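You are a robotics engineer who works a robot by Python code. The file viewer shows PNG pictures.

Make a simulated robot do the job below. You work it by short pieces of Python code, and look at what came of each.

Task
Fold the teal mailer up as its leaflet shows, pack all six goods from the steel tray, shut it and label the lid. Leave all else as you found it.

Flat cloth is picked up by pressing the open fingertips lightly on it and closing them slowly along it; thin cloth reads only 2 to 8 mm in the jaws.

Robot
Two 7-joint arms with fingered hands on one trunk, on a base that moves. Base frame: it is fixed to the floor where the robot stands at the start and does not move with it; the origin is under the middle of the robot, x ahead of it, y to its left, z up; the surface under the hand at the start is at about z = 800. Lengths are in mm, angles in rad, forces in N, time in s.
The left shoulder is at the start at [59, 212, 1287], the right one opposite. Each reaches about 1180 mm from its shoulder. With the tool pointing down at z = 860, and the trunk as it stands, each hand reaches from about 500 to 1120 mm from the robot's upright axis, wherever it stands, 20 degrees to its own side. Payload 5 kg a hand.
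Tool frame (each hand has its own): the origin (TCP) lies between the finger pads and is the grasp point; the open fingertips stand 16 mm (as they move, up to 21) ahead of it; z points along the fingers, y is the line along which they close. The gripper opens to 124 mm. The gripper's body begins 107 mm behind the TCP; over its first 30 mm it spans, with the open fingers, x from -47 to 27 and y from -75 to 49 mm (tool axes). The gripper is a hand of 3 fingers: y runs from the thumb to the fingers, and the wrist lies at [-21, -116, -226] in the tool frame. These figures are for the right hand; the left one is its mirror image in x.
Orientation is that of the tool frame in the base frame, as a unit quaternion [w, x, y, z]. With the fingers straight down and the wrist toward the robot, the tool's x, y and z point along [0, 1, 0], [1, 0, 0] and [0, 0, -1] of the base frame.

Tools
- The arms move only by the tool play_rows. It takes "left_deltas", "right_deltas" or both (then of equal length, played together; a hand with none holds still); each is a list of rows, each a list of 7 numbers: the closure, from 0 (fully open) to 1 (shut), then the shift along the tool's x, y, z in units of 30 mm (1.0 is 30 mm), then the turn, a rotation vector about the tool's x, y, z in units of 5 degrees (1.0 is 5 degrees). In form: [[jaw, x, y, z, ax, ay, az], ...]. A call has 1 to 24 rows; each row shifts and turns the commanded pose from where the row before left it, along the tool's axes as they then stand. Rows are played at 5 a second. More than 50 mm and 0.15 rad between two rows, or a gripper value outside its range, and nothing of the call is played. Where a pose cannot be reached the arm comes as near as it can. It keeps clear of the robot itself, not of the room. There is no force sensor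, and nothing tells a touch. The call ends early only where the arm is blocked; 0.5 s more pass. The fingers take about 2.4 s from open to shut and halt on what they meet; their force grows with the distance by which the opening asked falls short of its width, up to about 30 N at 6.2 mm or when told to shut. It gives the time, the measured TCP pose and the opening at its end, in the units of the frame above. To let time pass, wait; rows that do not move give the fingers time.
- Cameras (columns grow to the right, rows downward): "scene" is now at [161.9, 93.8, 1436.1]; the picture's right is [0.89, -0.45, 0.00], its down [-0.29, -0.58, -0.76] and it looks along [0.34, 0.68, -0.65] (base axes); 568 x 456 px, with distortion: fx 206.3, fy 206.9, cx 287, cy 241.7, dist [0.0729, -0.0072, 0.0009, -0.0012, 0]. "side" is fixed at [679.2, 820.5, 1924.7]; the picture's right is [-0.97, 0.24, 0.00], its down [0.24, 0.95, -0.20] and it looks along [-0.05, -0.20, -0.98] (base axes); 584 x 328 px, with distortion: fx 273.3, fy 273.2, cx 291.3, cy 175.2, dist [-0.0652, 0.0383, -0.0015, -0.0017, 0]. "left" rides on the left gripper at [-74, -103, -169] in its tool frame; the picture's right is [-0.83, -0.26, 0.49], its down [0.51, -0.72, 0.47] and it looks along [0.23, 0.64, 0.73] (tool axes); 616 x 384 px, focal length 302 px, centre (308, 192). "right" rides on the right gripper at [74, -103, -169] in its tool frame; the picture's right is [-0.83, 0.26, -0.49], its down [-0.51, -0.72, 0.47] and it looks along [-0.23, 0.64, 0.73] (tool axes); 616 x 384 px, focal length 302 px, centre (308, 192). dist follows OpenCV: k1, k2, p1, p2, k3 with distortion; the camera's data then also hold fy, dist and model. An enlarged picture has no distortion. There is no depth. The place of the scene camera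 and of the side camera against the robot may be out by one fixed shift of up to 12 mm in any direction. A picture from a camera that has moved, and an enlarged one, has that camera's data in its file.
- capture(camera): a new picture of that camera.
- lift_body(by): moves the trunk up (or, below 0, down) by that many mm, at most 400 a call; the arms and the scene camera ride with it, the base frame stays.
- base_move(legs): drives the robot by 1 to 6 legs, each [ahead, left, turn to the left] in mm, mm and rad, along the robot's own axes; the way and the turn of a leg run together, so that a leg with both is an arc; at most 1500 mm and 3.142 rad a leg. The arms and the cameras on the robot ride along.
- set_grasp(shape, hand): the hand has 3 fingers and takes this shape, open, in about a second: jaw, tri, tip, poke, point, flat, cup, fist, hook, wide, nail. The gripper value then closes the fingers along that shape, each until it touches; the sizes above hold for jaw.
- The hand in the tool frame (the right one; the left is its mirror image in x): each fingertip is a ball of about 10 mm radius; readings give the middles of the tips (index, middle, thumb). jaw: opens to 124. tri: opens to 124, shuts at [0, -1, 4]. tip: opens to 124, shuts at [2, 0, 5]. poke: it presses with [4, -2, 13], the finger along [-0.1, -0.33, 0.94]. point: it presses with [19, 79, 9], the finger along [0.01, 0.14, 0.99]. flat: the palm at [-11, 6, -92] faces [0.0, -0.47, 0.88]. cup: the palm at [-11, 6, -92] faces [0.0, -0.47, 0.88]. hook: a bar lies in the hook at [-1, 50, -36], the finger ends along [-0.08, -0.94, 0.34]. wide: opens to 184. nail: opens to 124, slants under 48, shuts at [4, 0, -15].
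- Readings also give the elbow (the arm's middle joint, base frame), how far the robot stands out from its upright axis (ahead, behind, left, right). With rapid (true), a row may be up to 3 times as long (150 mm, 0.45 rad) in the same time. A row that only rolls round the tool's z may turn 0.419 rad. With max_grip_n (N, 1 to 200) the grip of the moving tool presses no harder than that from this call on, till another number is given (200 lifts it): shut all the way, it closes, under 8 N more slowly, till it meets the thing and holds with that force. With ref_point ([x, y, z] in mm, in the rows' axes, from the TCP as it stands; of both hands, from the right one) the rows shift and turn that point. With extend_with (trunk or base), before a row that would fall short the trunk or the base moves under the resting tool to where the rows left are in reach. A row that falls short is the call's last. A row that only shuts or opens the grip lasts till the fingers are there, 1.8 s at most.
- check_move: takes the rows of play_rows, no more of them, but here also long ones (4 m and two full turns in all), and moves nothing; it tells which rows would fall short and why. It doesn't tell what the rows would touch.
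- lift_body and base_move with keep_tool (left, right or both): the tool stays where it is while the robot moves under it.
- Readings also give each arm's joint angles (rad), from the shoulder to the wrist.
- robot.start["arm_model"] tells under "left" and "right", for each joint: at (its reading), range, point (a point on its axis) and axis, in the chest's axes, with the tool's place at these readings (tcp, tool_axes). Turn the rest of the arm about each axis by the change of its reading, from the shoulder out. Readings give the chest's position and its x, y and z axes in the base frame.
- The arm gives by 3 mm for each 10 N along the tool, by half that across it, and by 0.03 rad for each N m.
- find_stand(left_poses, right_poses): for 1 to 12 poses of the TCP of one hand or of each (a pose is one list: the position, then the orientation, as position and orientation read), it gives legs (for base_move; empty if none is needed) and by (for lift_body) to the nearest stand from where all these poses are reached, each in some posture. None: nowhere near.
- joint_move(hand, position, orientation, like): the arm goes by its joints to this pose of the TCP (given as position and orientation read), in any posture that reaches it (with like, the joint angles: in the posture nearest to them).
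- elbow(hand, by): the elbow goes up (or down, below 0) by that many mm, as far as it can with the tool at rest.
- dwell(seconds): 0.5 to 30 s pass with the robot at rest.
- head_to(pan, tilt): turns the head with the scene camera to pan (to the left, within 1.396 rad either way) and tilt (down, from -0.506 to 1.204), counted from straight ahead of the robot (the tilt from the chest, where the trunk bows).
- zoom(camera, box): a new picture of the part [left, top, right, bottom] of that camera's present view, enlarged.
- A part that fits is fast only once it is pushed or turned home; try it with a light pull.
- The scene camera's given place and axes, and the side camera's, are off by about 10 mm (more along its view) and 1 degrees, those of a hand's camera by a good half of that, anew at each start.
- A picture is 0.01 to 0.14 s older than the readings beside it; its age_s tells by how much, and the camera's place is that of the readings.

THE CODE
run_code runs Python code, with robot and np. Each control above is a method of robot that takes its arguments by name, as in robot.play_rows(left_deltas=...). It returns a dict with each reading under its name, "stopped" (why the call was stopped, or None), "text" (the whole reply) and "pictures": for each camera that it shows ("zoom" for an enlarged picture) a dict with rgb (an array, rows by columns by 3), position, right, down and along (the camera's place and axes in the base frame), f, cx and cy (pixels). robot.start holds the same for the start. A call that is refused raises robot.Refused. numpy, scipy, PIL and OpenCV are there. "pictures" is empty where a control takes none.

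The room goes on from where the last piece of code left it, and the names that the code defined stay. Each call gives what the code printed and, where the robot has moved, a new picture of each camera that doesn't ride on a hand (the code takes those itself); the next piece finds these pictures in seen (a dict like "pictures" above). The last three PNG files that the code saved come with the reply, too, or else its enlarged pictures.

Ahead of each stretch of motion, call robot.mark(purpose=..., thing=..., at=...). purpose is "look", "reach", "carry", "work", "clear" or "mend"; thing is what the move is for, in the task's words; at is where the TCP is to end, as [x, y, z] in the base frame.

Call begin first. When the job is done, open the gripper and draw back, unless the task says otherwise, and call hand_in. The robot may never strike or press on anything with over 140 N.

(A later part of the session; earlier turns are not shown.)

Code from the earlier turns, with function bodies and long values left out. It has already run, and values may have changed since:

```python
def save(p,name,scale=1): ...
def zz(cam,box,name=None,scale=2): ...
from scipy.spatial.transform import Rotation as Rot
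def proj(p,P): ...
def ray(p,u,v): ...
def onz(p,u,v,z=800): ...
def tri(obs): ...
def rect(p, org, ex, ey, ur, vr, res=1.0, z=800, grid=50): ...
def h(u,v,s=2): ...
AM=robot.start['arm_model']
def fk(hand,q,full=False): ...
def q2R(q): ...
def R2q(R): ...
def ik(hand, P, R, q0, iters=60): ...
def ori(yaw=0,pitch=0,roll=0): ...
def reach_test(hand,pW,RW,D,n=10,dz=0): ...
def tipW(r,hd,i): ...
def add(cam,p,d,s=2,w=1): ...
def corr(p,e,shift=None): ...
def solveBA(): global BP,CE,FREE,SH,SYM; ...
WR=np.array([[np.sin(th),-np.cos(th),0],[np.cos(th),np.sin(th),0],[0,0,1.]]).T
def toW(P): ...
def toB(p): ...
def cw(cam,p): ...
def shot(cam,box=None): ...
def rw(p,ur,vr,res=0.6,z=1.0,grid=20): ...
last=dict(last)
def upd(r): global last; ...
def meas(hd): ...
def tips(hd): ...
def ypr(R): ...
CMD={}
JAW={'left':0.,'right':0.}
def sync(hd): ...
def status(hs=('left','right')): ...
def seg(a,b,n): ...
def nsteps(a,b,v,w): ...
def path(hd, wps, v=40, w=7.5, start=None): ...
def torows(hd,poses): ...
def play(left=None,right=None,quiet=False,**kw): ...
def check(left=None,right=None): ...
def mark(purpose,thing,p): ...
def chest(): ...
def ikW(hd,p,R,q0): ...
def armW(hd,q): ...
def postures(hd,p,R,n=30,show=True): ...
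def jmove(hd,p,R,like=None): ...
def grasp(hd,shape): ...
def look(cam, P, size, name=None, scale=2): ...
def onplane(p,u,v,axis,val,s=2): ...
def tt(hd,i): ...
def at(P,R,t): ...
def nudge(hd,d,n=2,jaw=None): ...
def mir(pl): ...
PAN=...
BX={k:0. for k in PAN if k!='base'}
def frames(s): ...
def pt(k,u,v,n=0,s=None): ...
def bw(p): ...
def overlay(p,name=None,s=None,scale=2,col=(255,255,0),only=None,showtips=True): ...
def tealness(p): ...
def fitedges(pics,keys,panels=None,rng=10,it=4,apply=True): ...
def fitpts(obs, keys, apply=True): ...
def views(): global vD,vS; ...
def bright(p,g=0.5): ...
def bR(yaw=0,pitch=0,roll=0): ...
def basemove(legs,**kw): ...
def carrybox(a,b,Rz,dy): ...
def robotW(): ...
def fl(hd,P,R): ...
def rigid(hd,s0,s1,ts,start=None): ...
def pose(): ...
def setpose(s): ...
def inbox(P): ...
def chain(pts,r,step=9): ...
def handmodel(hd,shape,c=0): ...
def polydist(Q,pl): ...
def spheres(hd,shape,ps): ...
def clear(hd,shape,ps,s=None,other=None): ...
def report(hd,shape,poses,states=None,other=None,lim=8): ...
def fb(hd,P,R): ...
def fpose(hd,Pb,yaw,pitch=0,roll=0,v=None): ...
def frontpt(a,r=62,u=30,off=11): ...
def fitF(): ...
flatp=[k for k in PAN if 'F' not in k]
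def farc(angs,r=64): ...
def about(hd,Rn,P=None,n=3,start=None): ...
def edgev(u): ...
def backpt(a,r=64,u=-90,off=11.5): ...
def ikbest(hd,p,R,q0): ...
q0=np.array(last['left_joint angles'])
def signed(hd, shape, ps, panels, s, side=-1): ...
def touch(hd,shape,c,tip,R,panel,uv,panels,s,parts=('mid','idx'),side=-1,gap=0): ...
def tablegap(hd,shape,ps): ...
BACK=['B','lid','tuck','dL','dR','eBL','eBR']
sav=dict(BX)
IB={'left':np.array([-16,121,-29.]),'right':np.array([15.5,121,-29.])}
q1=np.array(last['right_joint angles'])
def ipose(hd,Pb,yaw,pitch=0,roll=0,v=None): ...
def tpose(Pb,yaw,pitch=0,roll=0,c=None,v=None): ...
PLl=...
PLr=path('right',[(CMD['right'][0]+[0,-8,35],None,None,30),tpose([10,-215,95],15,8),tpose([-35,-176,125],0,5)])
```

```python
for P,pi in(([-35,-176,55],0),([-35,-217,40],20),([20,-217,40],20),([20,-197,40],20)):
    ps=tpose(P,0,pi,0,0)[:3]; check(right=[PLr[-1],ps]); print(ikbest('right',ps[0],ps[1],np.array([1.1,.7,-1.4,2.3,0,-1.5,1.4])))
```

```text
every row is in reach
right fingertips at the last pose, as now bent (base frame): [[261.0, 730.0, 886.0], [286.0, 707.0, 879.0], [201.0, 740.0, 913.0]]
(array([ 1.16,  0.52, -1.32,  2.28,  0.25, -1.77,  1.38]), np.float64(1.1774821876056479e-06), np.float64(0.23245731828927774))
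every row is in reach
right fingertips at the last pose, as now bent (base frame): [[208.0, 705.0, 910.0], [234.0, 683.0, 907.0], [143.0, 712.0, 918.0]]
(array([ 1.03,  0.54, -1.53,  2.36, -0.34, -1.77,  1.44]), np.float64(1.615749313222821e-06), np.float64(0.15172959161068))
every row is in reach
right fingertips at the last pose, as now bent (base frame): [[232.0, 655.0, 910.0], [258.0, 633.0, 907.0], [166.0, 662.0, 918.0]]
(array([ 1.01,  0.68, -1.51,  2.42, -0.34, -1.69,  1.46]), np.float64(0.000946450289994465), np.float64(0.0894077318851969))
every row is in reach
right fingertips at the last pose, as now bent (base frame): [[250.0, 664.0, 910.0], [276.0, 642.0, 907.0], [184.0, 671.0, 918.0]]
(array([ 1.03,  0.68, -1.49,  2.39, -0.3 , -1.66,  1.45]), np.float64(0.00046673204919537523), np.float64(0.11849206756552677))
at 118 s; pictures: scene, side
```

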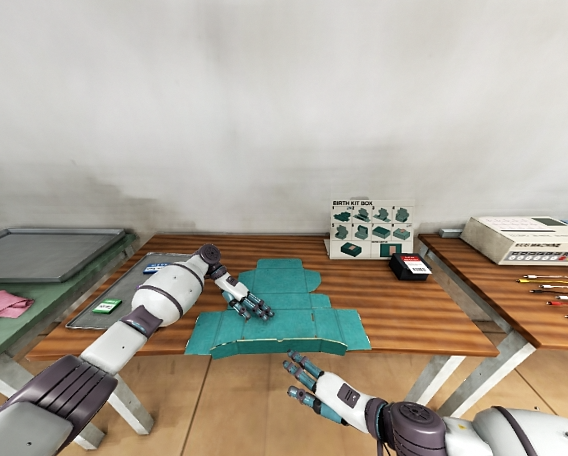

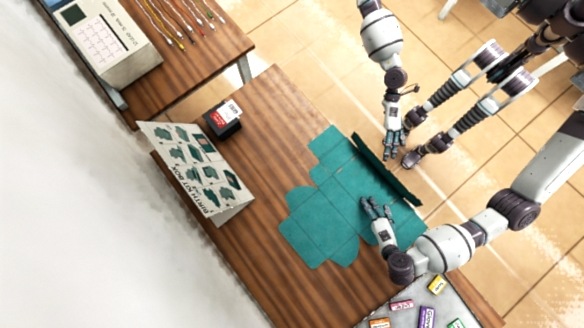

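```python
mark('reach','front wall of the mailer',bw([-35,-86,55]))
play(left=PLl,right=PLr,quiet=True); grasp('right','jaw')
basemove([[90,0,0]]); upd(robot.head_to(pan=0.0,tilt=0.9))
for hd in('left','right'): sync(hd)
status(); print(inbox(meas('right')[0]),inbox(tips('left')))
def views(c=(0,70,60),size=760):
    global vS,vD
    vS=look('scene',bw(c),size); vD=look('side',bw([0,60,40]),1150)
views(); fitedges([vS,vD],['x','y','yaw'],panels=flatp,rng=10,apply=False);  fitedges([vS],['x','y','yaw'],panels=flatp,rng=10,apply=False); fitedges([vD],['x','y','yaw'],panels=flatp,rng=10,apply=False)
overlay(vS,'a.png'); overlay(vD,'b.png'); overlay(shot('right'),'c.png')
```

```text
robot at [ -60.24 -815.09] -5.733430527789071
left p [-317.7   15.2  -25.7] ypr [-86.4  18.2   0. ] err [0. 0. 0.] [0. 0. 0.] w 0.1 flat elb [-477. -416.  200.] q [ 1.11  0.57 -0.38  0.89  1.64 -1.49 -1.57]
   tips [[-213.1, 5.5, 39.7], [-202.2, 38.0, 38.2], [-267.9, -32.2, 51.1]] tool [[-16.2, 119.0, -29.8], [15.5, 130.8, -24.3], [-50.4, 68.4, -58.4]]
right p [ -40.8 -307.7  125.3] ypr [-4.3  4.8  0.3] err [0. 0. 0.] [0. 0. 0.] w 119.9 jaw elb [ 404. -440.  245.] q [ 1.36  0.52 -1.41  2.38  0.33 -1.85  1.51]
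   tips [[-44.9, -235.4, 126.8], [-20.7, -236.9, 126.2], [-46.1, -379.4, 117.1]] tool [[9.5, 71.7, 4.6], [-14.7, 71.9, 5.1], [-0.1, -72.3, 2.1]]
[-32.18 -84.39 125.3 ] [[-228.24  214.56   39.71]
 [-219.87  247.76   38.18]
 [-279.9   172.73   51.09]]
fit {'x': -2.2, 'y': -226.7, 'yaw': -4.4} n [159, 220] med 0.44
fit {'x': -3.0, 'y': -229.6, 'yaw': -4.3} n [213] med 0.27
fit {'x': -1.8, 'y': -226.0, 'yaw': -4.5} n [238] med 0.22
at 125 s; pictures: scene, side, a.png, b.png, c.png
```

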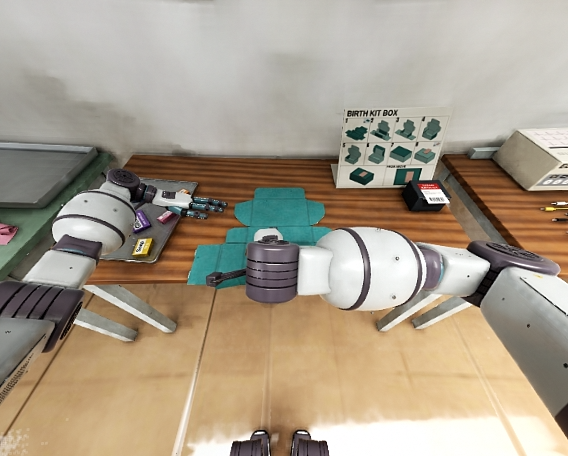

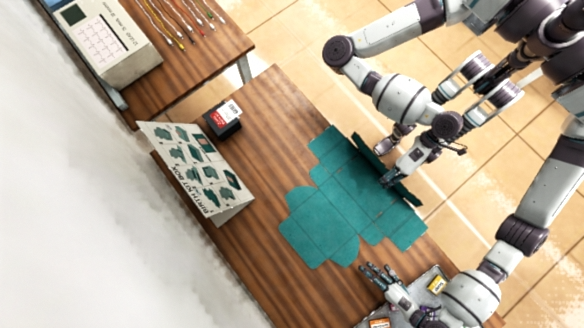

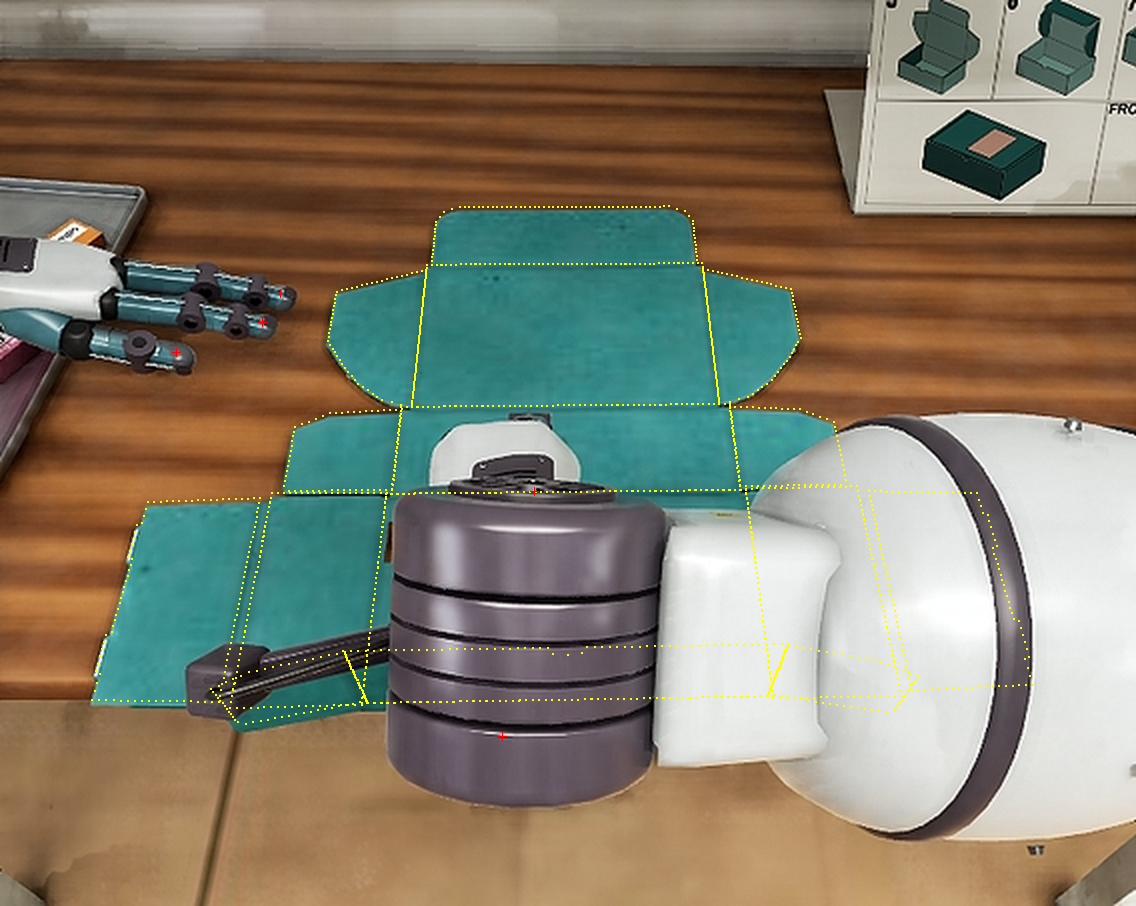

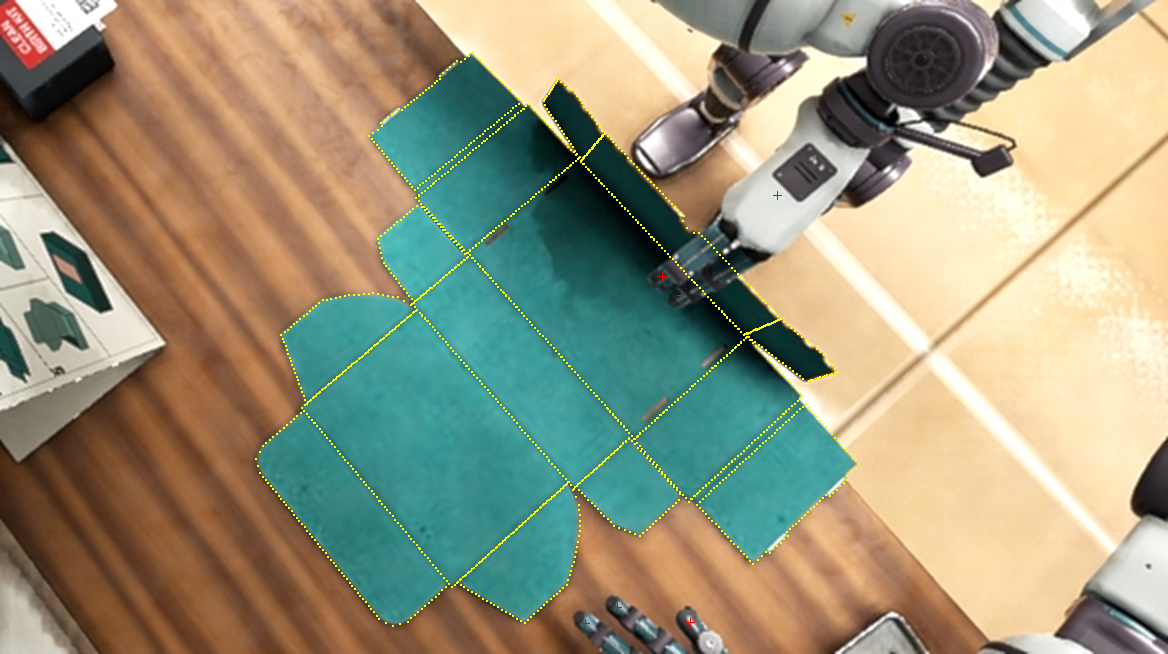

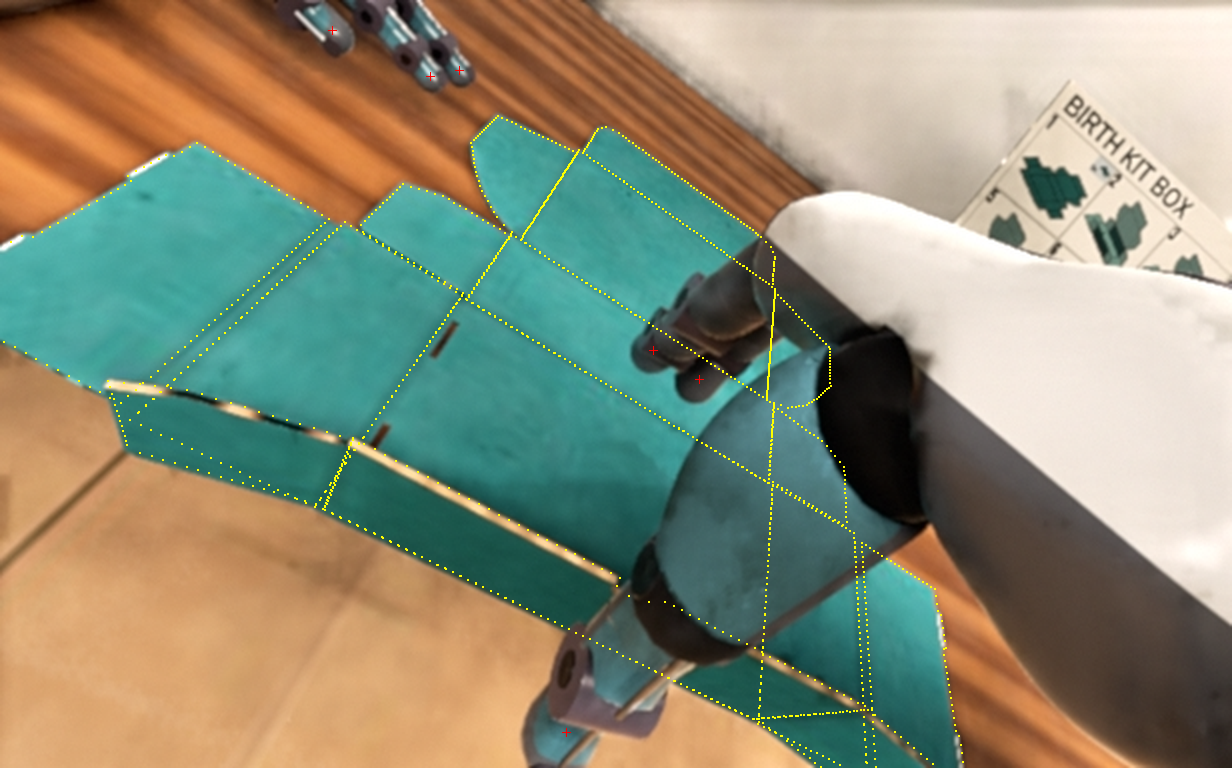

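```python
SH=SH+WR@np.array([1.0,3.5,0])
def hold(hd,n,jaw=None): return nudge(hd,[0,0,0],n,jaw)
PLr=path('right',[tpose([-32,-87,80],0,5,0,0.45,20),tpose([-32,-85.5,56],0,5,0,0.8,8)])
PLr+=[(PLr[-1][0],PLr[-1][1],1.0)]
play(right=PLr,max_grip_n=18)
s0=np.array(pose()); s1=np.array([-2,-247,-5.64])
PLr=rigid('right',s0,s1,[.15,.4,.7,.95,1.1,1.0]); PLr=[(p+[0,0,z],R,j) for (p,R,j),z in zip(PLr,[2,4,4,4,3,0])]
mark('work','teal mailer',PLr[-1][0])
play(right=PLr); setpose(s1)
views(); fitedges([vS,vD],['x','y','yaw'],panels=flatp,rng=12); print(edgev(-250),edgev(0),edgev(250)); overlay(vD,'b.png'); overlay(shot('right'),'c.png')
```

```text
right p [ -39.8 -310.1   56.4] ypr [-4.3  4.8  0.3] err [ 0.9 -1.3  0.4] [-0.2  0.3  0.1] w 0.0 jaw elb [ 412. -469.  223.] q [ 1.29  0.55 -1.5   2.31  0.2  -1.75  1.53]
   tips [[-47.2, -305.4, 51.3], [-24.2, -305.9, 51.8], [-41.1, -323.4, 51.3]] tool [[7.7, 3.7, 5.5], [-15.2, 5.0, 5.0], [0.3, -13.7, 4.0]]
right p [ -42.6 -330.1   57.7] ypr [-5.5  5.  -0.3] err [-0.3 -1.2  1.7] [-0.  -0.3  0.1] w 0.0 jaw elb [ 407. -470.  214.] q [ 1.27  0.53 -1.52  2.34  0.18 -1.81  1.56]
   tips [[-49.8, -325.2, 52.5], [-26.9, -326.2, 53.2], [-44.1, -343.3, 52.5]] tool [[7.7, 3.7, 5.5], [-15.2, 5.0, 5.0], [0.3, -13.7, 4.0]]
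fit {'x': -2.6, 'y': -248.5, 'yaw': -4.9} n [246, 277] med 0.41
-35.775654636770774 -39.07943281786715 -42.38321099896352
at 132 s; pictures: scene, side, b.png, c.png
```

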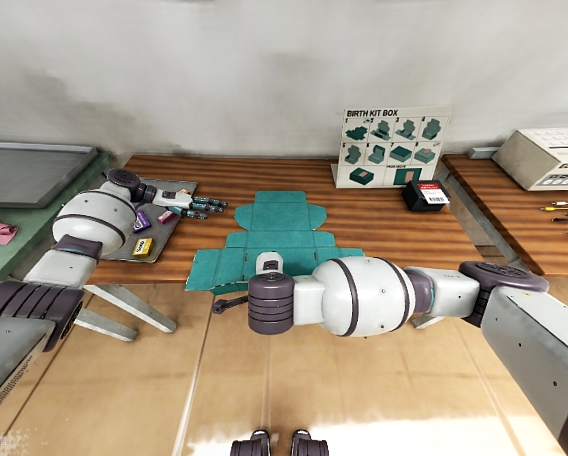

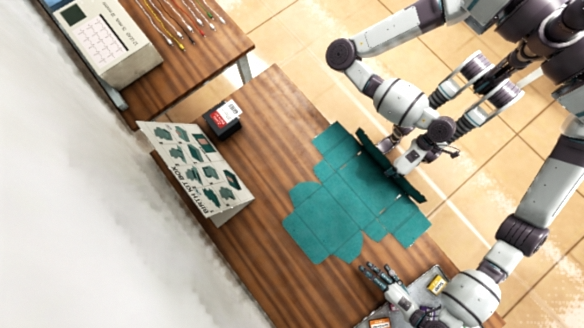

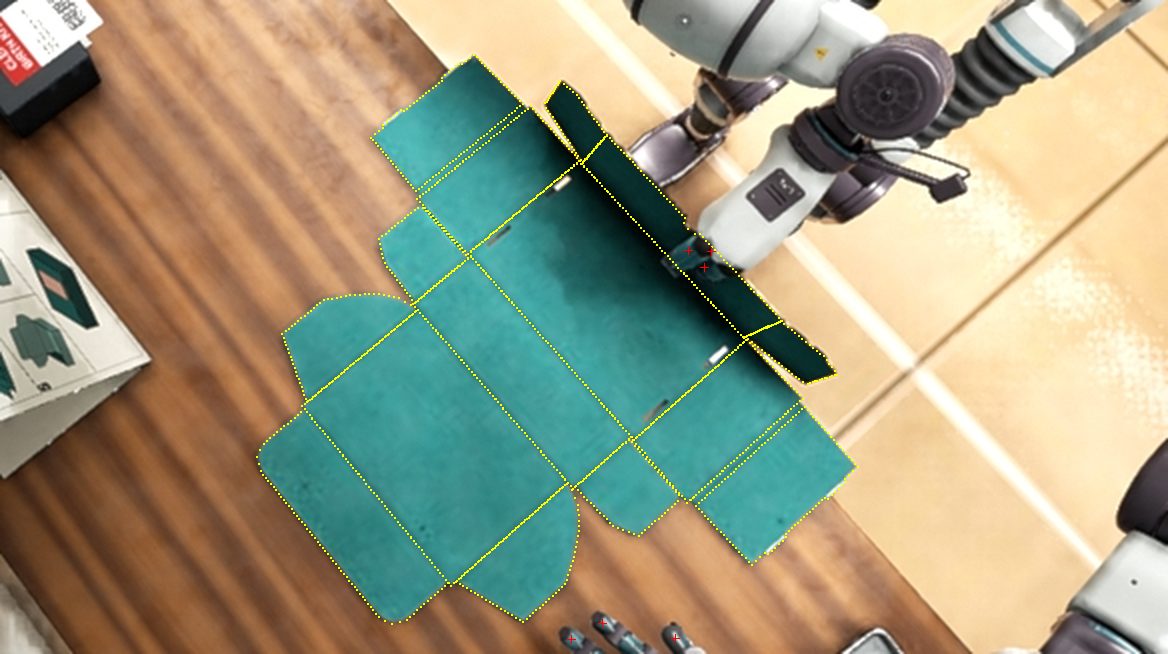

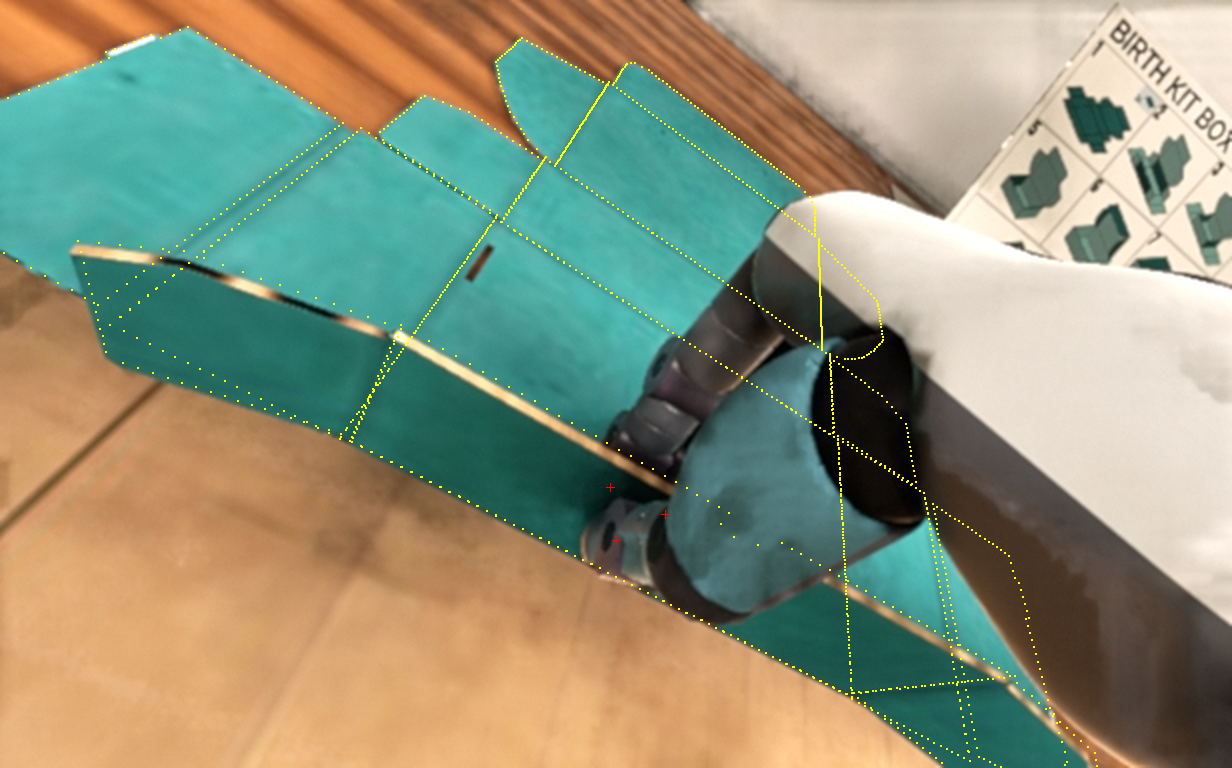

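```python
EA=np.array([0.9952,-0.0983,0]); EP=np.array([0,-288,0.])
def rock(hd,angs,start=None,dz=0):
    p,R=start or CMD[hd]; out=[]
    for a in angs:
        Q=Rot.from_rotvec(EA*np.radians(a)).as_matrix(); out.append((EP+Q@(p-EP)+[0,0,dz*a/angs[-1] if angs[-1] else 0],Q@R,JAW[hd]))
    return out
flatpose=pose(); G0=CMD['right']
PLr=rock('right',[2,5,8,11,14,17],dz=-3); mark('work','teal mailer',PLr[-1][0])
play(right=PLr)
BX.update(rx=15,z=10,B=-7,lid=-2); views(); fitedges([vS,vD],['x','y','yaw','rx','z','B','lid'],panels=flatp,rng=20); overlay(vS,'a.png'); overlay(vD,'b.png'); vL=shot('left'); overlay(vL,'c.png'); print(pt('dL',-189,233),pt('eBL',-202,120))
```

```text
right p [ -43.5 -344.4   40.4] ypr [-5.6 22.1 -0.2] err [ 0.1 -1.1  3. ] [ 0.1 -0.2 -0. ] w 0.0 jaw elb [ 398. -483.  194.] q [ 1.23  0.52 -1.74  2.35 -0.29 -1.86  1.63]
   tips [[-50.6, -338.1, 36.7], [-27.7, -339.4, 37.7], [-44.9, -355.5, 31.5]] tool [[7.7, 3.7, 5.5], [-15.2, 5.0, 5.0], [0.3, -13.7, 4.0]]
fit {'x': -2.2, 'y': -249.5, 'yaw': -4.8, 'rx': 16.6, 'z': 9.5, 'B': -0.4, 'lid': -3.9} n [310, 279] med 0.55
[-171.66   -9.67   71.44] [-193.8  -117.88   44.53]
at 134 s; pictures: scene, side, a.png, b.png, c.png
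```

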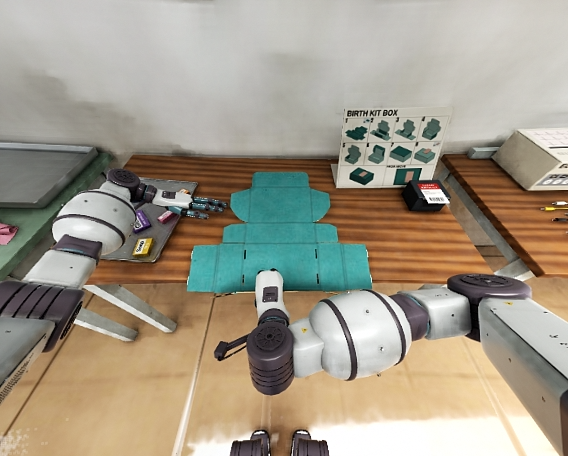

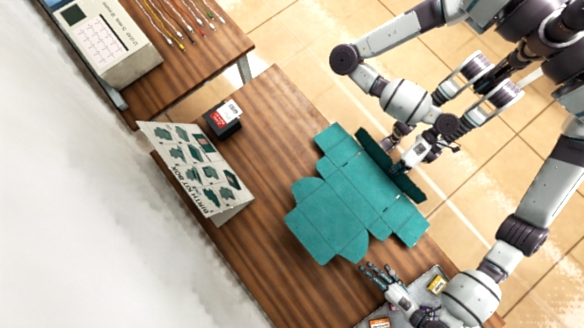

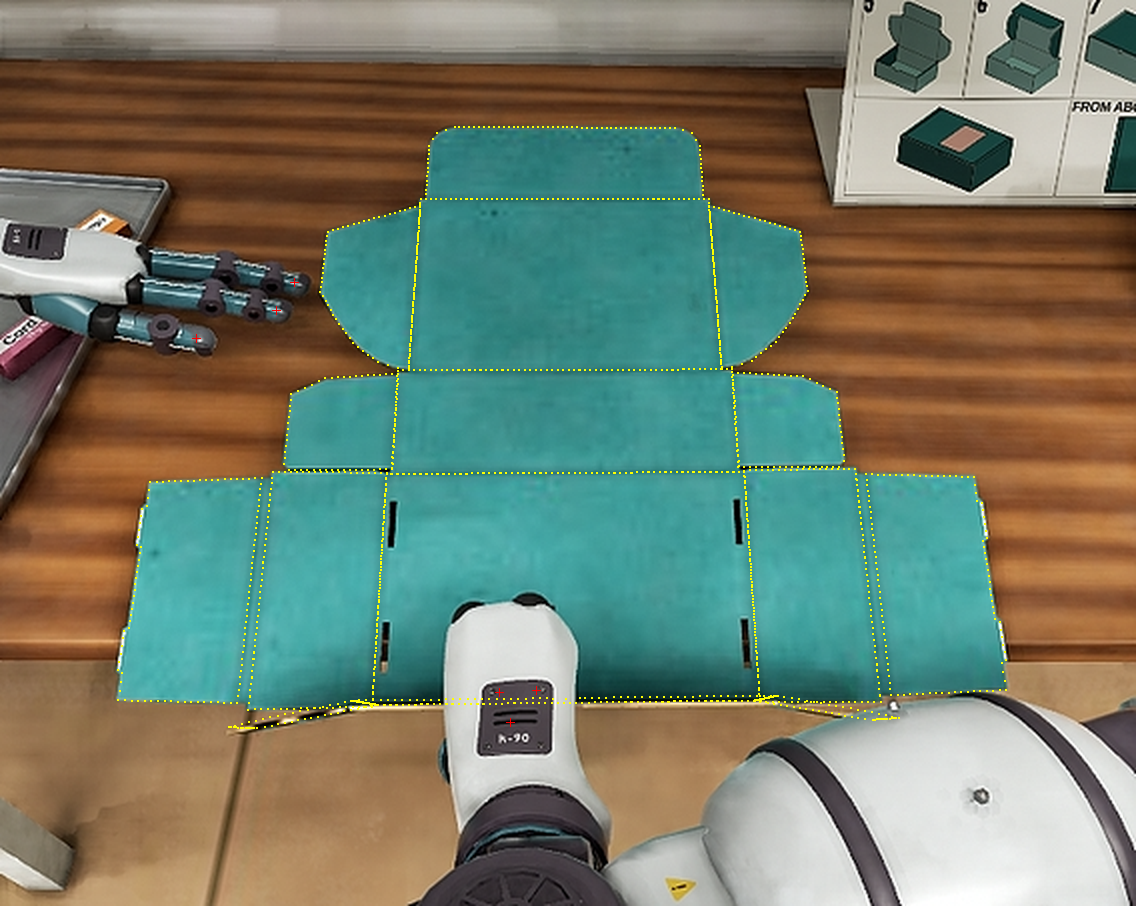

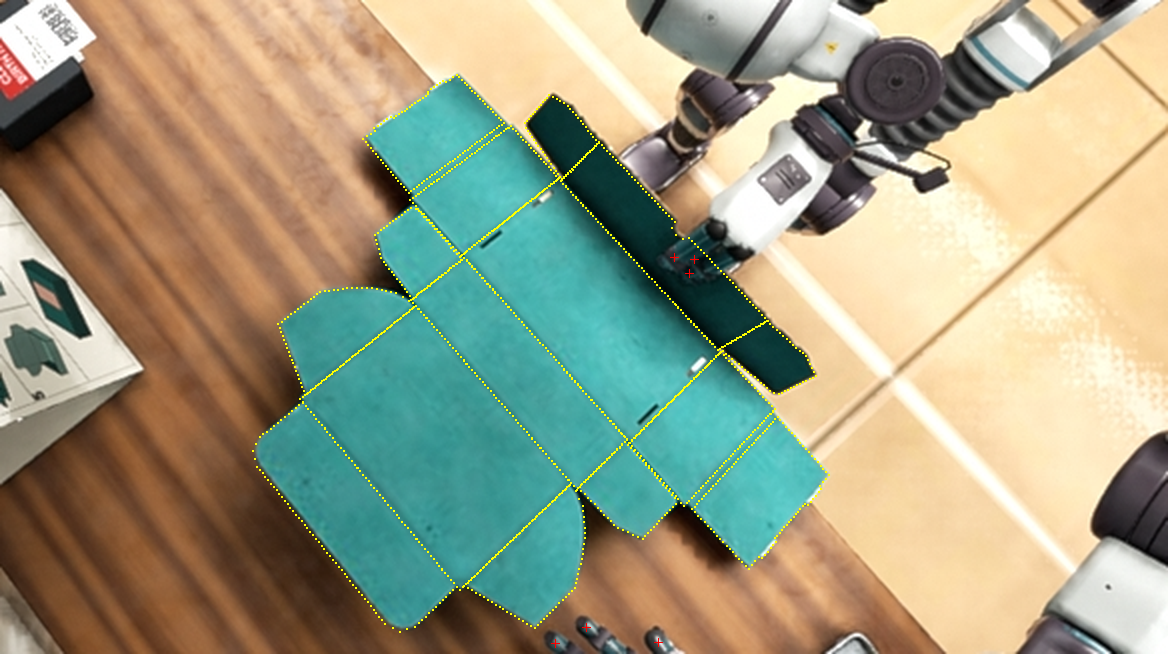

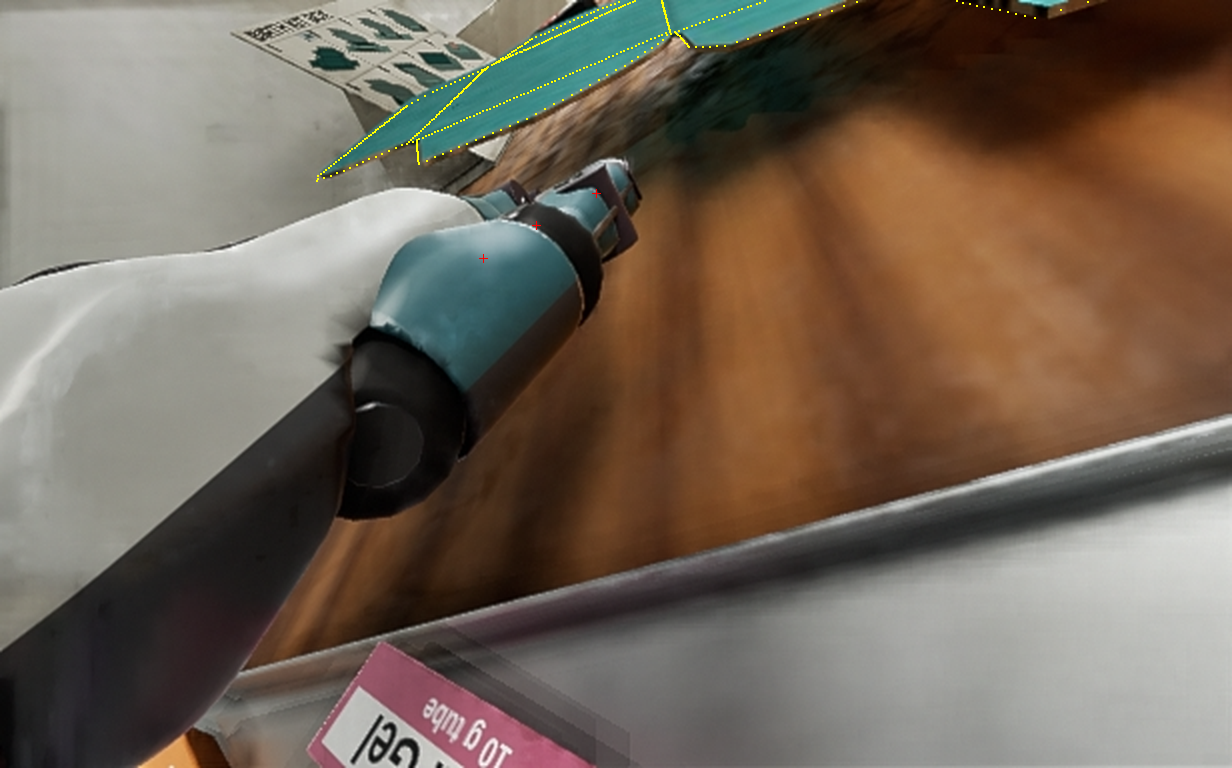

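```python
tilt=dict(BX); BX.update(x=-2.4,y=-248.5,yaw=-4.85,rx=0,z=0,B=0,lid=0)
PLl=path('left',[ipose('left',[-200,232,24],-86,20,v=20),ipose('left',[-160,232,22],-88,20,v=15)])
report('left','flat',PLl,[tilt],lim=15)
PLr=rock('right',[-3,-6,-9],dz=1.5)
a=PLr[-1]
PLr+=path('right',[(a[0],a[1],0.7),(a[0]+[0,-8,62],bR(5,12),0.7,30),tpose([40,-40,125],50,15,-5,0.9),tpose([88,0,60],85,20,-15,1.0),tpose([88,0,28],85,20,-15,1.0,16),tpose([88,0,15],85,20,-15,1.0,5)],start=a)
report('right','jaw',PLr[7:],lim=12)
def lidarc(angs): return [touch('left','flat',0,IB['left'],bR(-88,20,0),'dL',(-160,232),BACK,{**BX,'B':a},parts=('idx',))[0] for a in angs]
angs=np.r_[np.arange(15,121,7.5)]
arc=lidarc(angs); report('right','jaw',[PLr[-1]]*len(angs),[{'B':a} for a in angs],lim=15); report('left','flat',arc,[{'B':a} for a in angs],lim=12)
check(left=PLl+arc,right=PLr); print(inbox(PLl[-1][0]),inbox(arc[0][0]))
```

```text
left 5 rows: mid-table 9@4, idx-table 11@4
right 19 rows: th-base -7@18, th-table -5@18, idx-base -2@18, idx-table -0@18, mid-base 4@18, mid-table 6@18, idx-F 9@1, mid-F 11@0
right 15 rows: wrist-dR -9@14, th-base -7@0, palm-lid -5@14, th-table -5@0, idx-base -2@0, palm-dR -2@14, idx-table -0@0, mid-lid 2@14, mid-base 4@0, mid-table 6@0
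left 15 rows: idx-dL 0@0, mid-table 3@0, mid-dL 5@0, idx-table 6@0
every row is in reach
left fingertips at the last pose, as now bent (base frame): [[259.0, 850.0, 938.0], [293.0, 853.0, 937.0], [202.0, 885.0, 947.0]]
right fingertips at the last pose, as now bent (base frame): [[343.0, 621.0, 810.0], [365.0, 628.0, 816.0], [357.0, 607.0, 807.0]]
[-264.28  244.37  -46.64] [-264.28  245.58  -52.29]
at 134 s; pictures: scene, side
```

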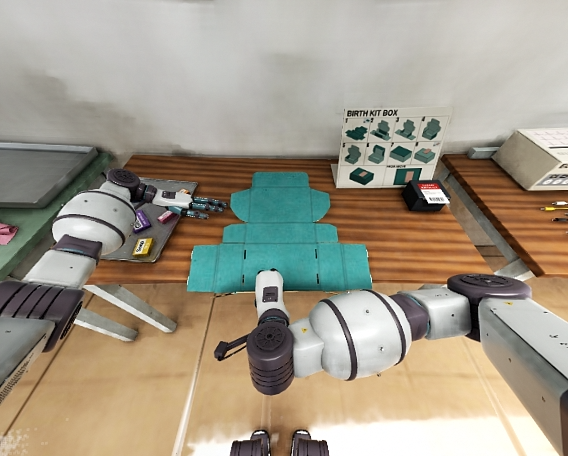

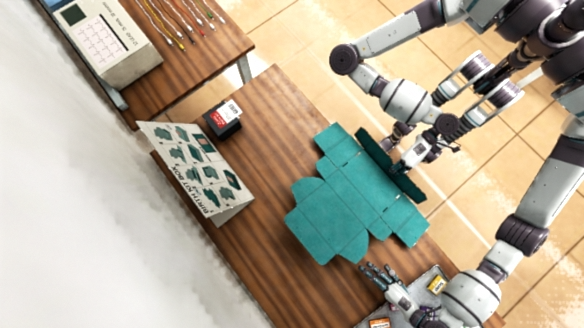

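```python
mark('reach','lid of the mailer',PLl[-1][0])
play(left=PLl,quiet=True)
PLr=rock('right',[-3,-6,-9],dz=1.5); a=PLr[-1]
PLr+=path('right',[(a[0],a[1],0.7),(a[0]+[0,-8,62],bR(5,12),0.7,30),tpose([45,-40,125],50,15,-5,0.9),tpose([98,-3,60],85,20,-15,1.0),tpose([98,-3,30],85,20,-15,1.0,16),tpose([98,-3,15],85,20,-15,1.0,5)],start=a)
mark('reach','base of the mailer',PLr[-1][0])
play(right=PLr); status(('left',))
BX.update(B=15); views(); basep=['base','SL','SR','IL','IR']; fitedges([vS,vD],['x','y','yaw','B','lid'],panels=flatp,rng=15); overlay(vS,'a.png'); overlay(vD,'b.png'); print(inbox(tips('left')),inbox(tips('right')))
```

```text
right p [  96.4 -261.2   20.6] ypr [ 80.   19.9 -14.9] err [ 1.4 -1.4  5.6] [-0.1 -0.1 -0.2] w 0.3 jaw elb [ 563. -514.  474.] q [ 2.    0.94 -2.34  2.03  0.82  0.12  0.07]
   tips [[87.0, -267.4, 16.0], [96.1, -244.3, 22.4], [100.2, -258.8, 18.4]] tool [[9.3, 6.1, 4.9], [-16.2, 3.7, 3.7], [-2.7, -3.9, 1.7]]
left p [-242.4   16.7  -47.3] ypr [-92.6  19.9   0.1] err [ 2.6 -0.6 -0.7] [0.1 0.1 0.3] w 0.1 flat elb [-428. -392.  195.] q [ 1.16  0.46 -0.41  0.79  1.61 -1.52 -1.65]
   tips [[-142.4, -4.0, 20.2], [-127.2, 26.9, 20.2], [-200.4, -35.8, 30.8]] tool [[-16.0, 117.8, -29.1], [15.5, 130.8, -24.3], [-50.4, 68.4, -58.4]]
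fit {'x': -0.7, 'y': -251.6, 'yaw': -5.5, 'B': 7.2, 'lid': 1.3} n [233, 217] med 0.63
[[-164.79  232.91   20.2 ]
 [-152.55  265.07   20.17]
 [-219.41  195.68   30.84]] [[ 88.83  -7.36  15.97]
 [ 95.62  16.51  22.41]
 [101.15   2.46  18.38]]
at 144 s; pictures: scene, side, a.png, b.png
```

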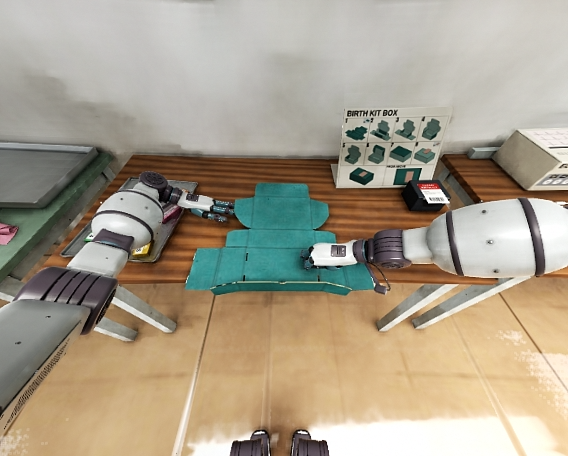

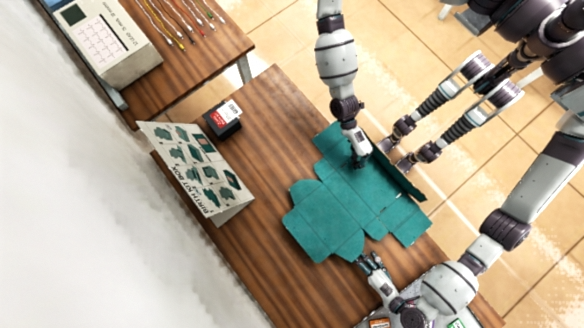

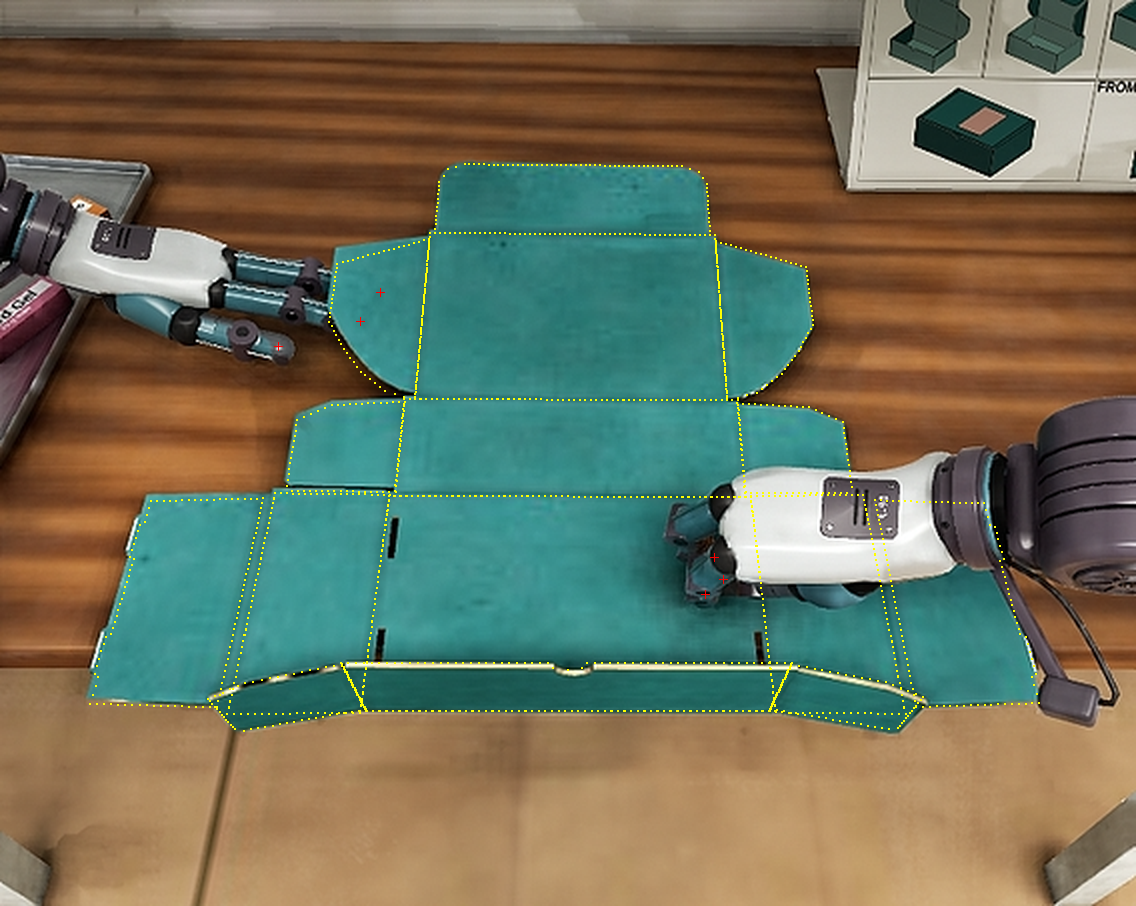

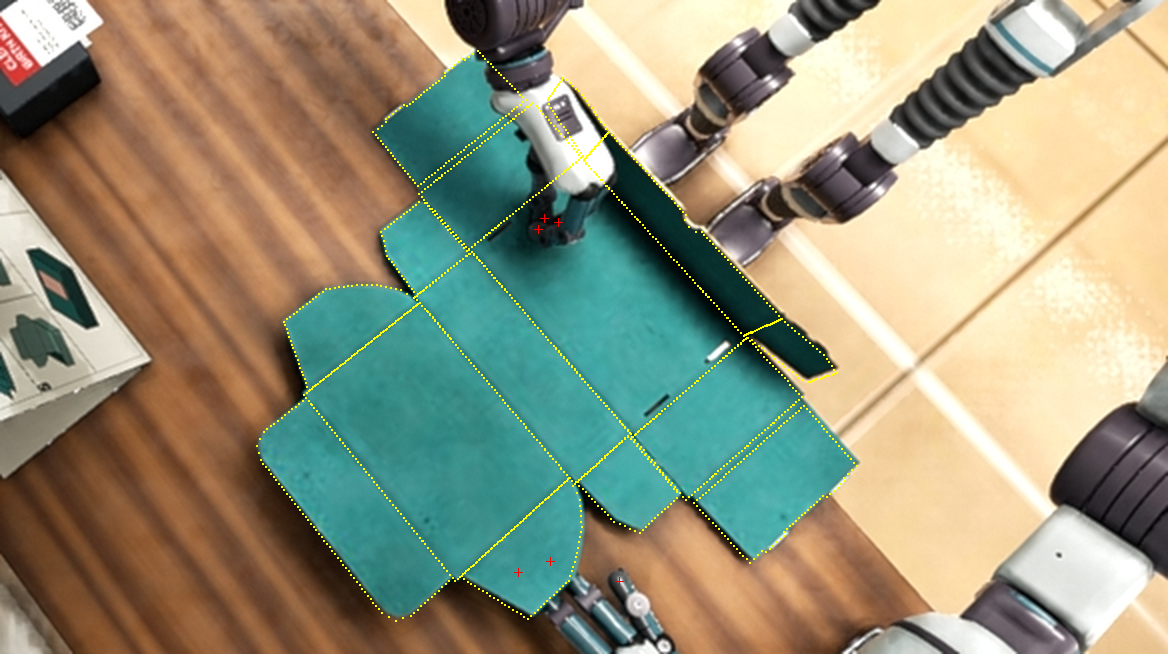

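```python
def lidarc(angs,u=-157,r=228):
    return [touch('left','flat',0,IB['left'],bR(-88-7*min(1,a/70),np.interp(a,[15,35,60,100],[20,35,35,22]),0),'dL',(u,r),BACK,{**BX,'B':a,'lid':0,'dL':0},parts=('idx',))[0] for a in angs]
angs=np.array([20,26,33,40,47,54,61,67.]); arc=lidarc(angs)
report('left','flat',arc,[{'B':a} for a in angs],lim=14); mark('work','back wall and lid of the mailer',lidarc([130])[0][0])
play(left=path('left',[arc[0]],v=15)+arc[1:]); status(('right',))
BX.update(B=60,lid=5,dL=10); views((0,70,120),800); overlay(vS,'a.png'); overlay(vD,'b.png')
```

```text
left 8 rows: idx-dL 2@0, mid-dL 10@0
left p [-223.4  -58.1   41.3] ypr [-100.    32.4   -0.1] err [ 1.2 -1.6 -0.4] [-0.   0.3  0.1] w 119.3 flat elb [-462. -436.  167.] q [ 1.02  0.53 -0.3   1.11  1.82 -1.66 -1.52]
   tips [[-143.5, -89.9, 131.6], [-124.7, -59.8, 131.9], [-206.1, -112.3, 127.3]] tool [[-17.4, 119.5, -31.1], [15.5, 130.8, -24.3], [-50.4, 68.4, -58.4]]
right p [  94.4 -263.4   20.4] ypr [ 80.2  19.9 -14.8] err [-0.6 -3.6  5.4] [-0.2 -0.1  0.1] w 0.3 jaw elb [ 561. -512.  474.] q [ 2.    0.94 -2.34  2.03  0.83  0.12  0.07]
   tips [[84.1, -269.7, 16.3], [94.0, -246.5, 22.2], [97.9, -263.2, 18.9]] tool [[9.5, 7.2, 4.7], [-16.2, 3.7, 3.7], [-0.7, -3.7, 0.4]]
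at 146 s; pictures: scene, side, a.png, b.png
```

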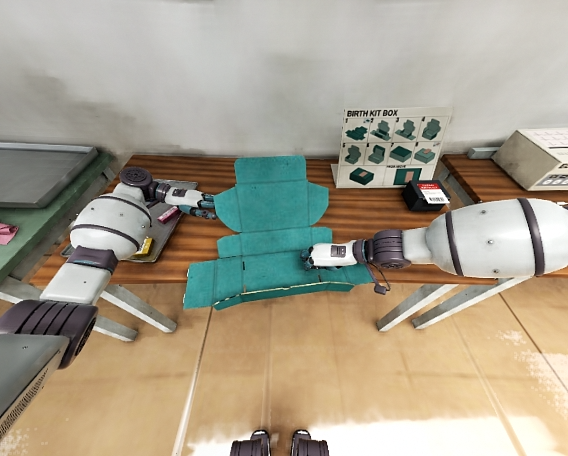

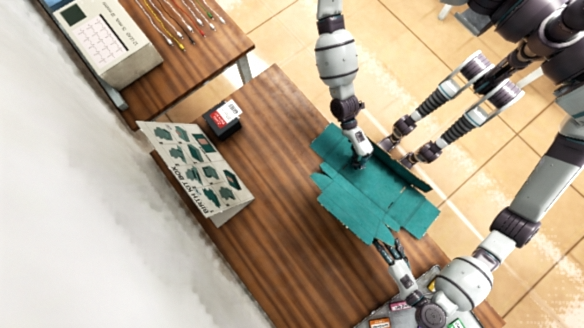

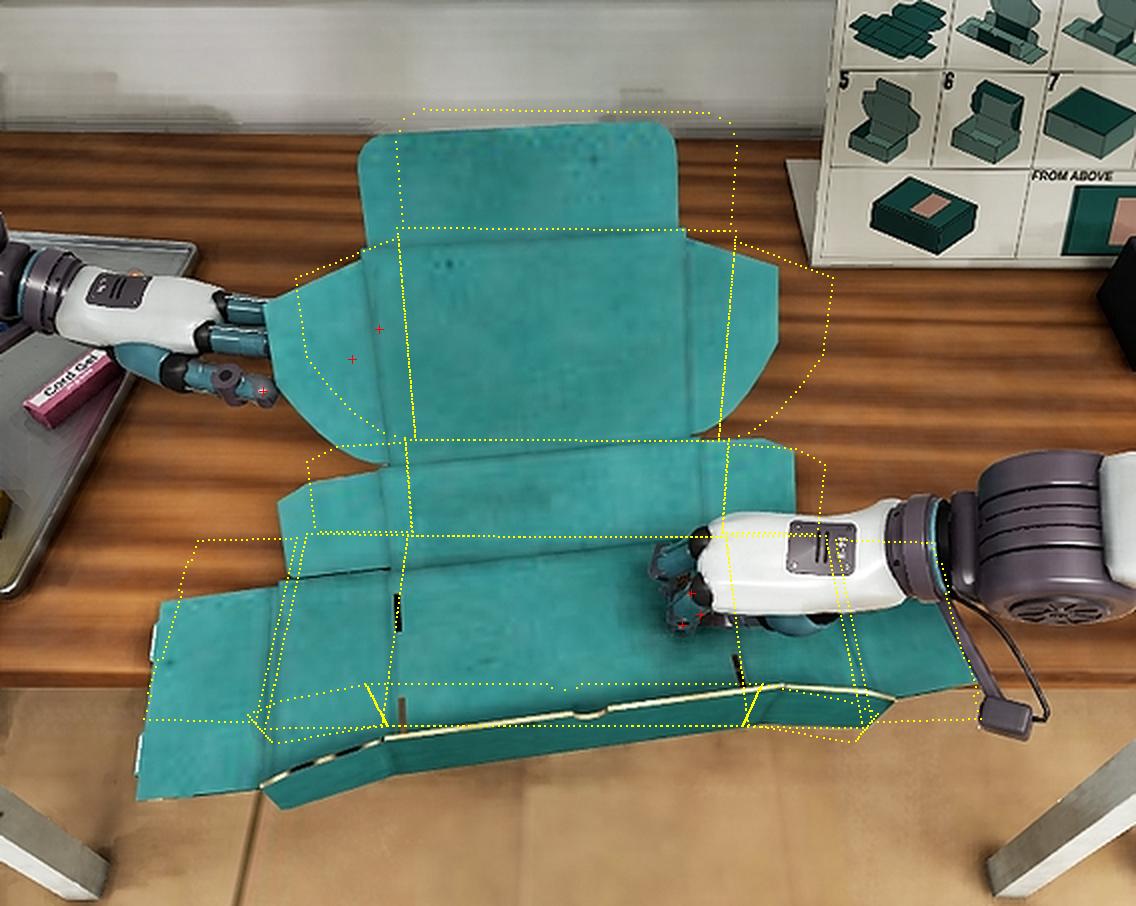

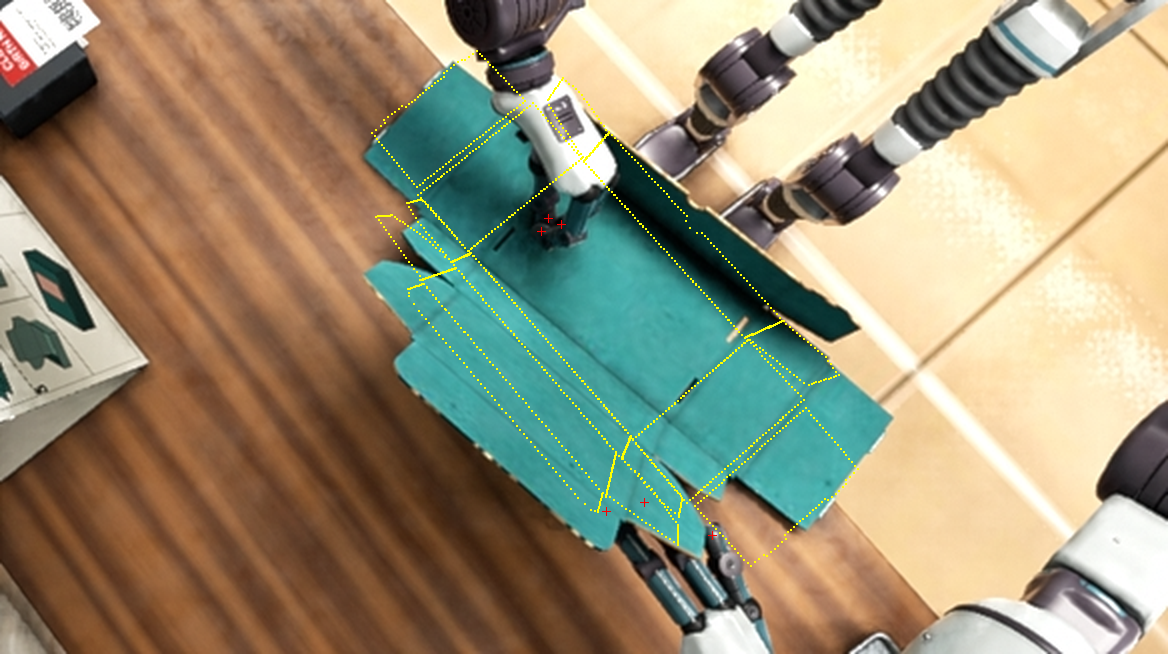

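```python
BX.update(yaw=2,y=-264,x=0,B=45,lid=3,dL=10)
fitpts([(vS,'IL',(-295,-76),(137,800)),(vS,'IL',(-295,76),(161,603)),(vS,'base',(-128.5,81),(389,568)),(vS,'tuck',(113,322.5),(684,229)),(vS,'lid',(-117,322.5),(361,251)),(vS,'dR',(189,290),(778,266)),(vS,'dL',(-189,290),(267,302)),(vS,'eBL',(-202,144),(278,502)),(vS,'eBR',(202,144),(794,452)),(vS,'F',(-125,-162),(386,738)),
(vD,'IL',(-295,-76),(893,417)),(vD,'IL',(-295,76),(806,529)),(vD,'IR',(295,76),(364,155)),(vD,'IR',(295,-76),(456,62)),(vD,'dR',(189,290),(365,273)),(vD,'dL',(-189,290),(699,556))],['x','y','yaw','z','rx','ry','B','lid','dL'])
fitedges([vS,vD],['x','y','yaw','z','rx','ry','B','lid','dL','tuck'],rng=8)
overlay(vS,'a.png'); overlay(vD,'b.png'); print(edgev(-250),edgev(0),edgev(250),inbox(tips('right')))
R,t=frames(BX)['dL']; print((tips('left')-t)@R)
```

```text
fit {'x': -1.9, 'y': -271.0, 'yaw': 2.9, 'z': 2.2, 'rx': 1.3, 'ry': 1.4, 'B': 43.5, 'lid': 12.5, 'dL': 5.1} res [-0.7  1.7  0.6 -1.1 -1.   3.  -1.2 -0.1  1.  -1.4  2.5  1.1 -2.6  1.8  0.9 -1.   0.2 -0.3 -1.5  0.8  0.9  1.  -0.2  1.7 -0.7  0.4 -2.5 -1.7 -3.3 -1.6  1.
  1.5]
fit {'x': -2.7, 'y': -267.9, 'yaw': 3.1, 'z': -1.3, 'rx': 1.7, 'ry': 1.3, 'B': 46.5, 'lid': 8.7, 'dL': 6.4, 'tuck': -3.0} n [316, 187] med 0.25
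18.301088017348242 -19.94888057737531 -58.19884917209886 [[ 86.12  -5.93  19.7 ]
 [ 97.19  16.9   25.17]
 [100.25  -0.11  22.49]]
[[-133.1   245.01   -7.8 ]
 [-110.24  261.45  -29.33]
 [-197.79  229.89   -2.18]]
at 146 s; pictures: a.png, b.png
```

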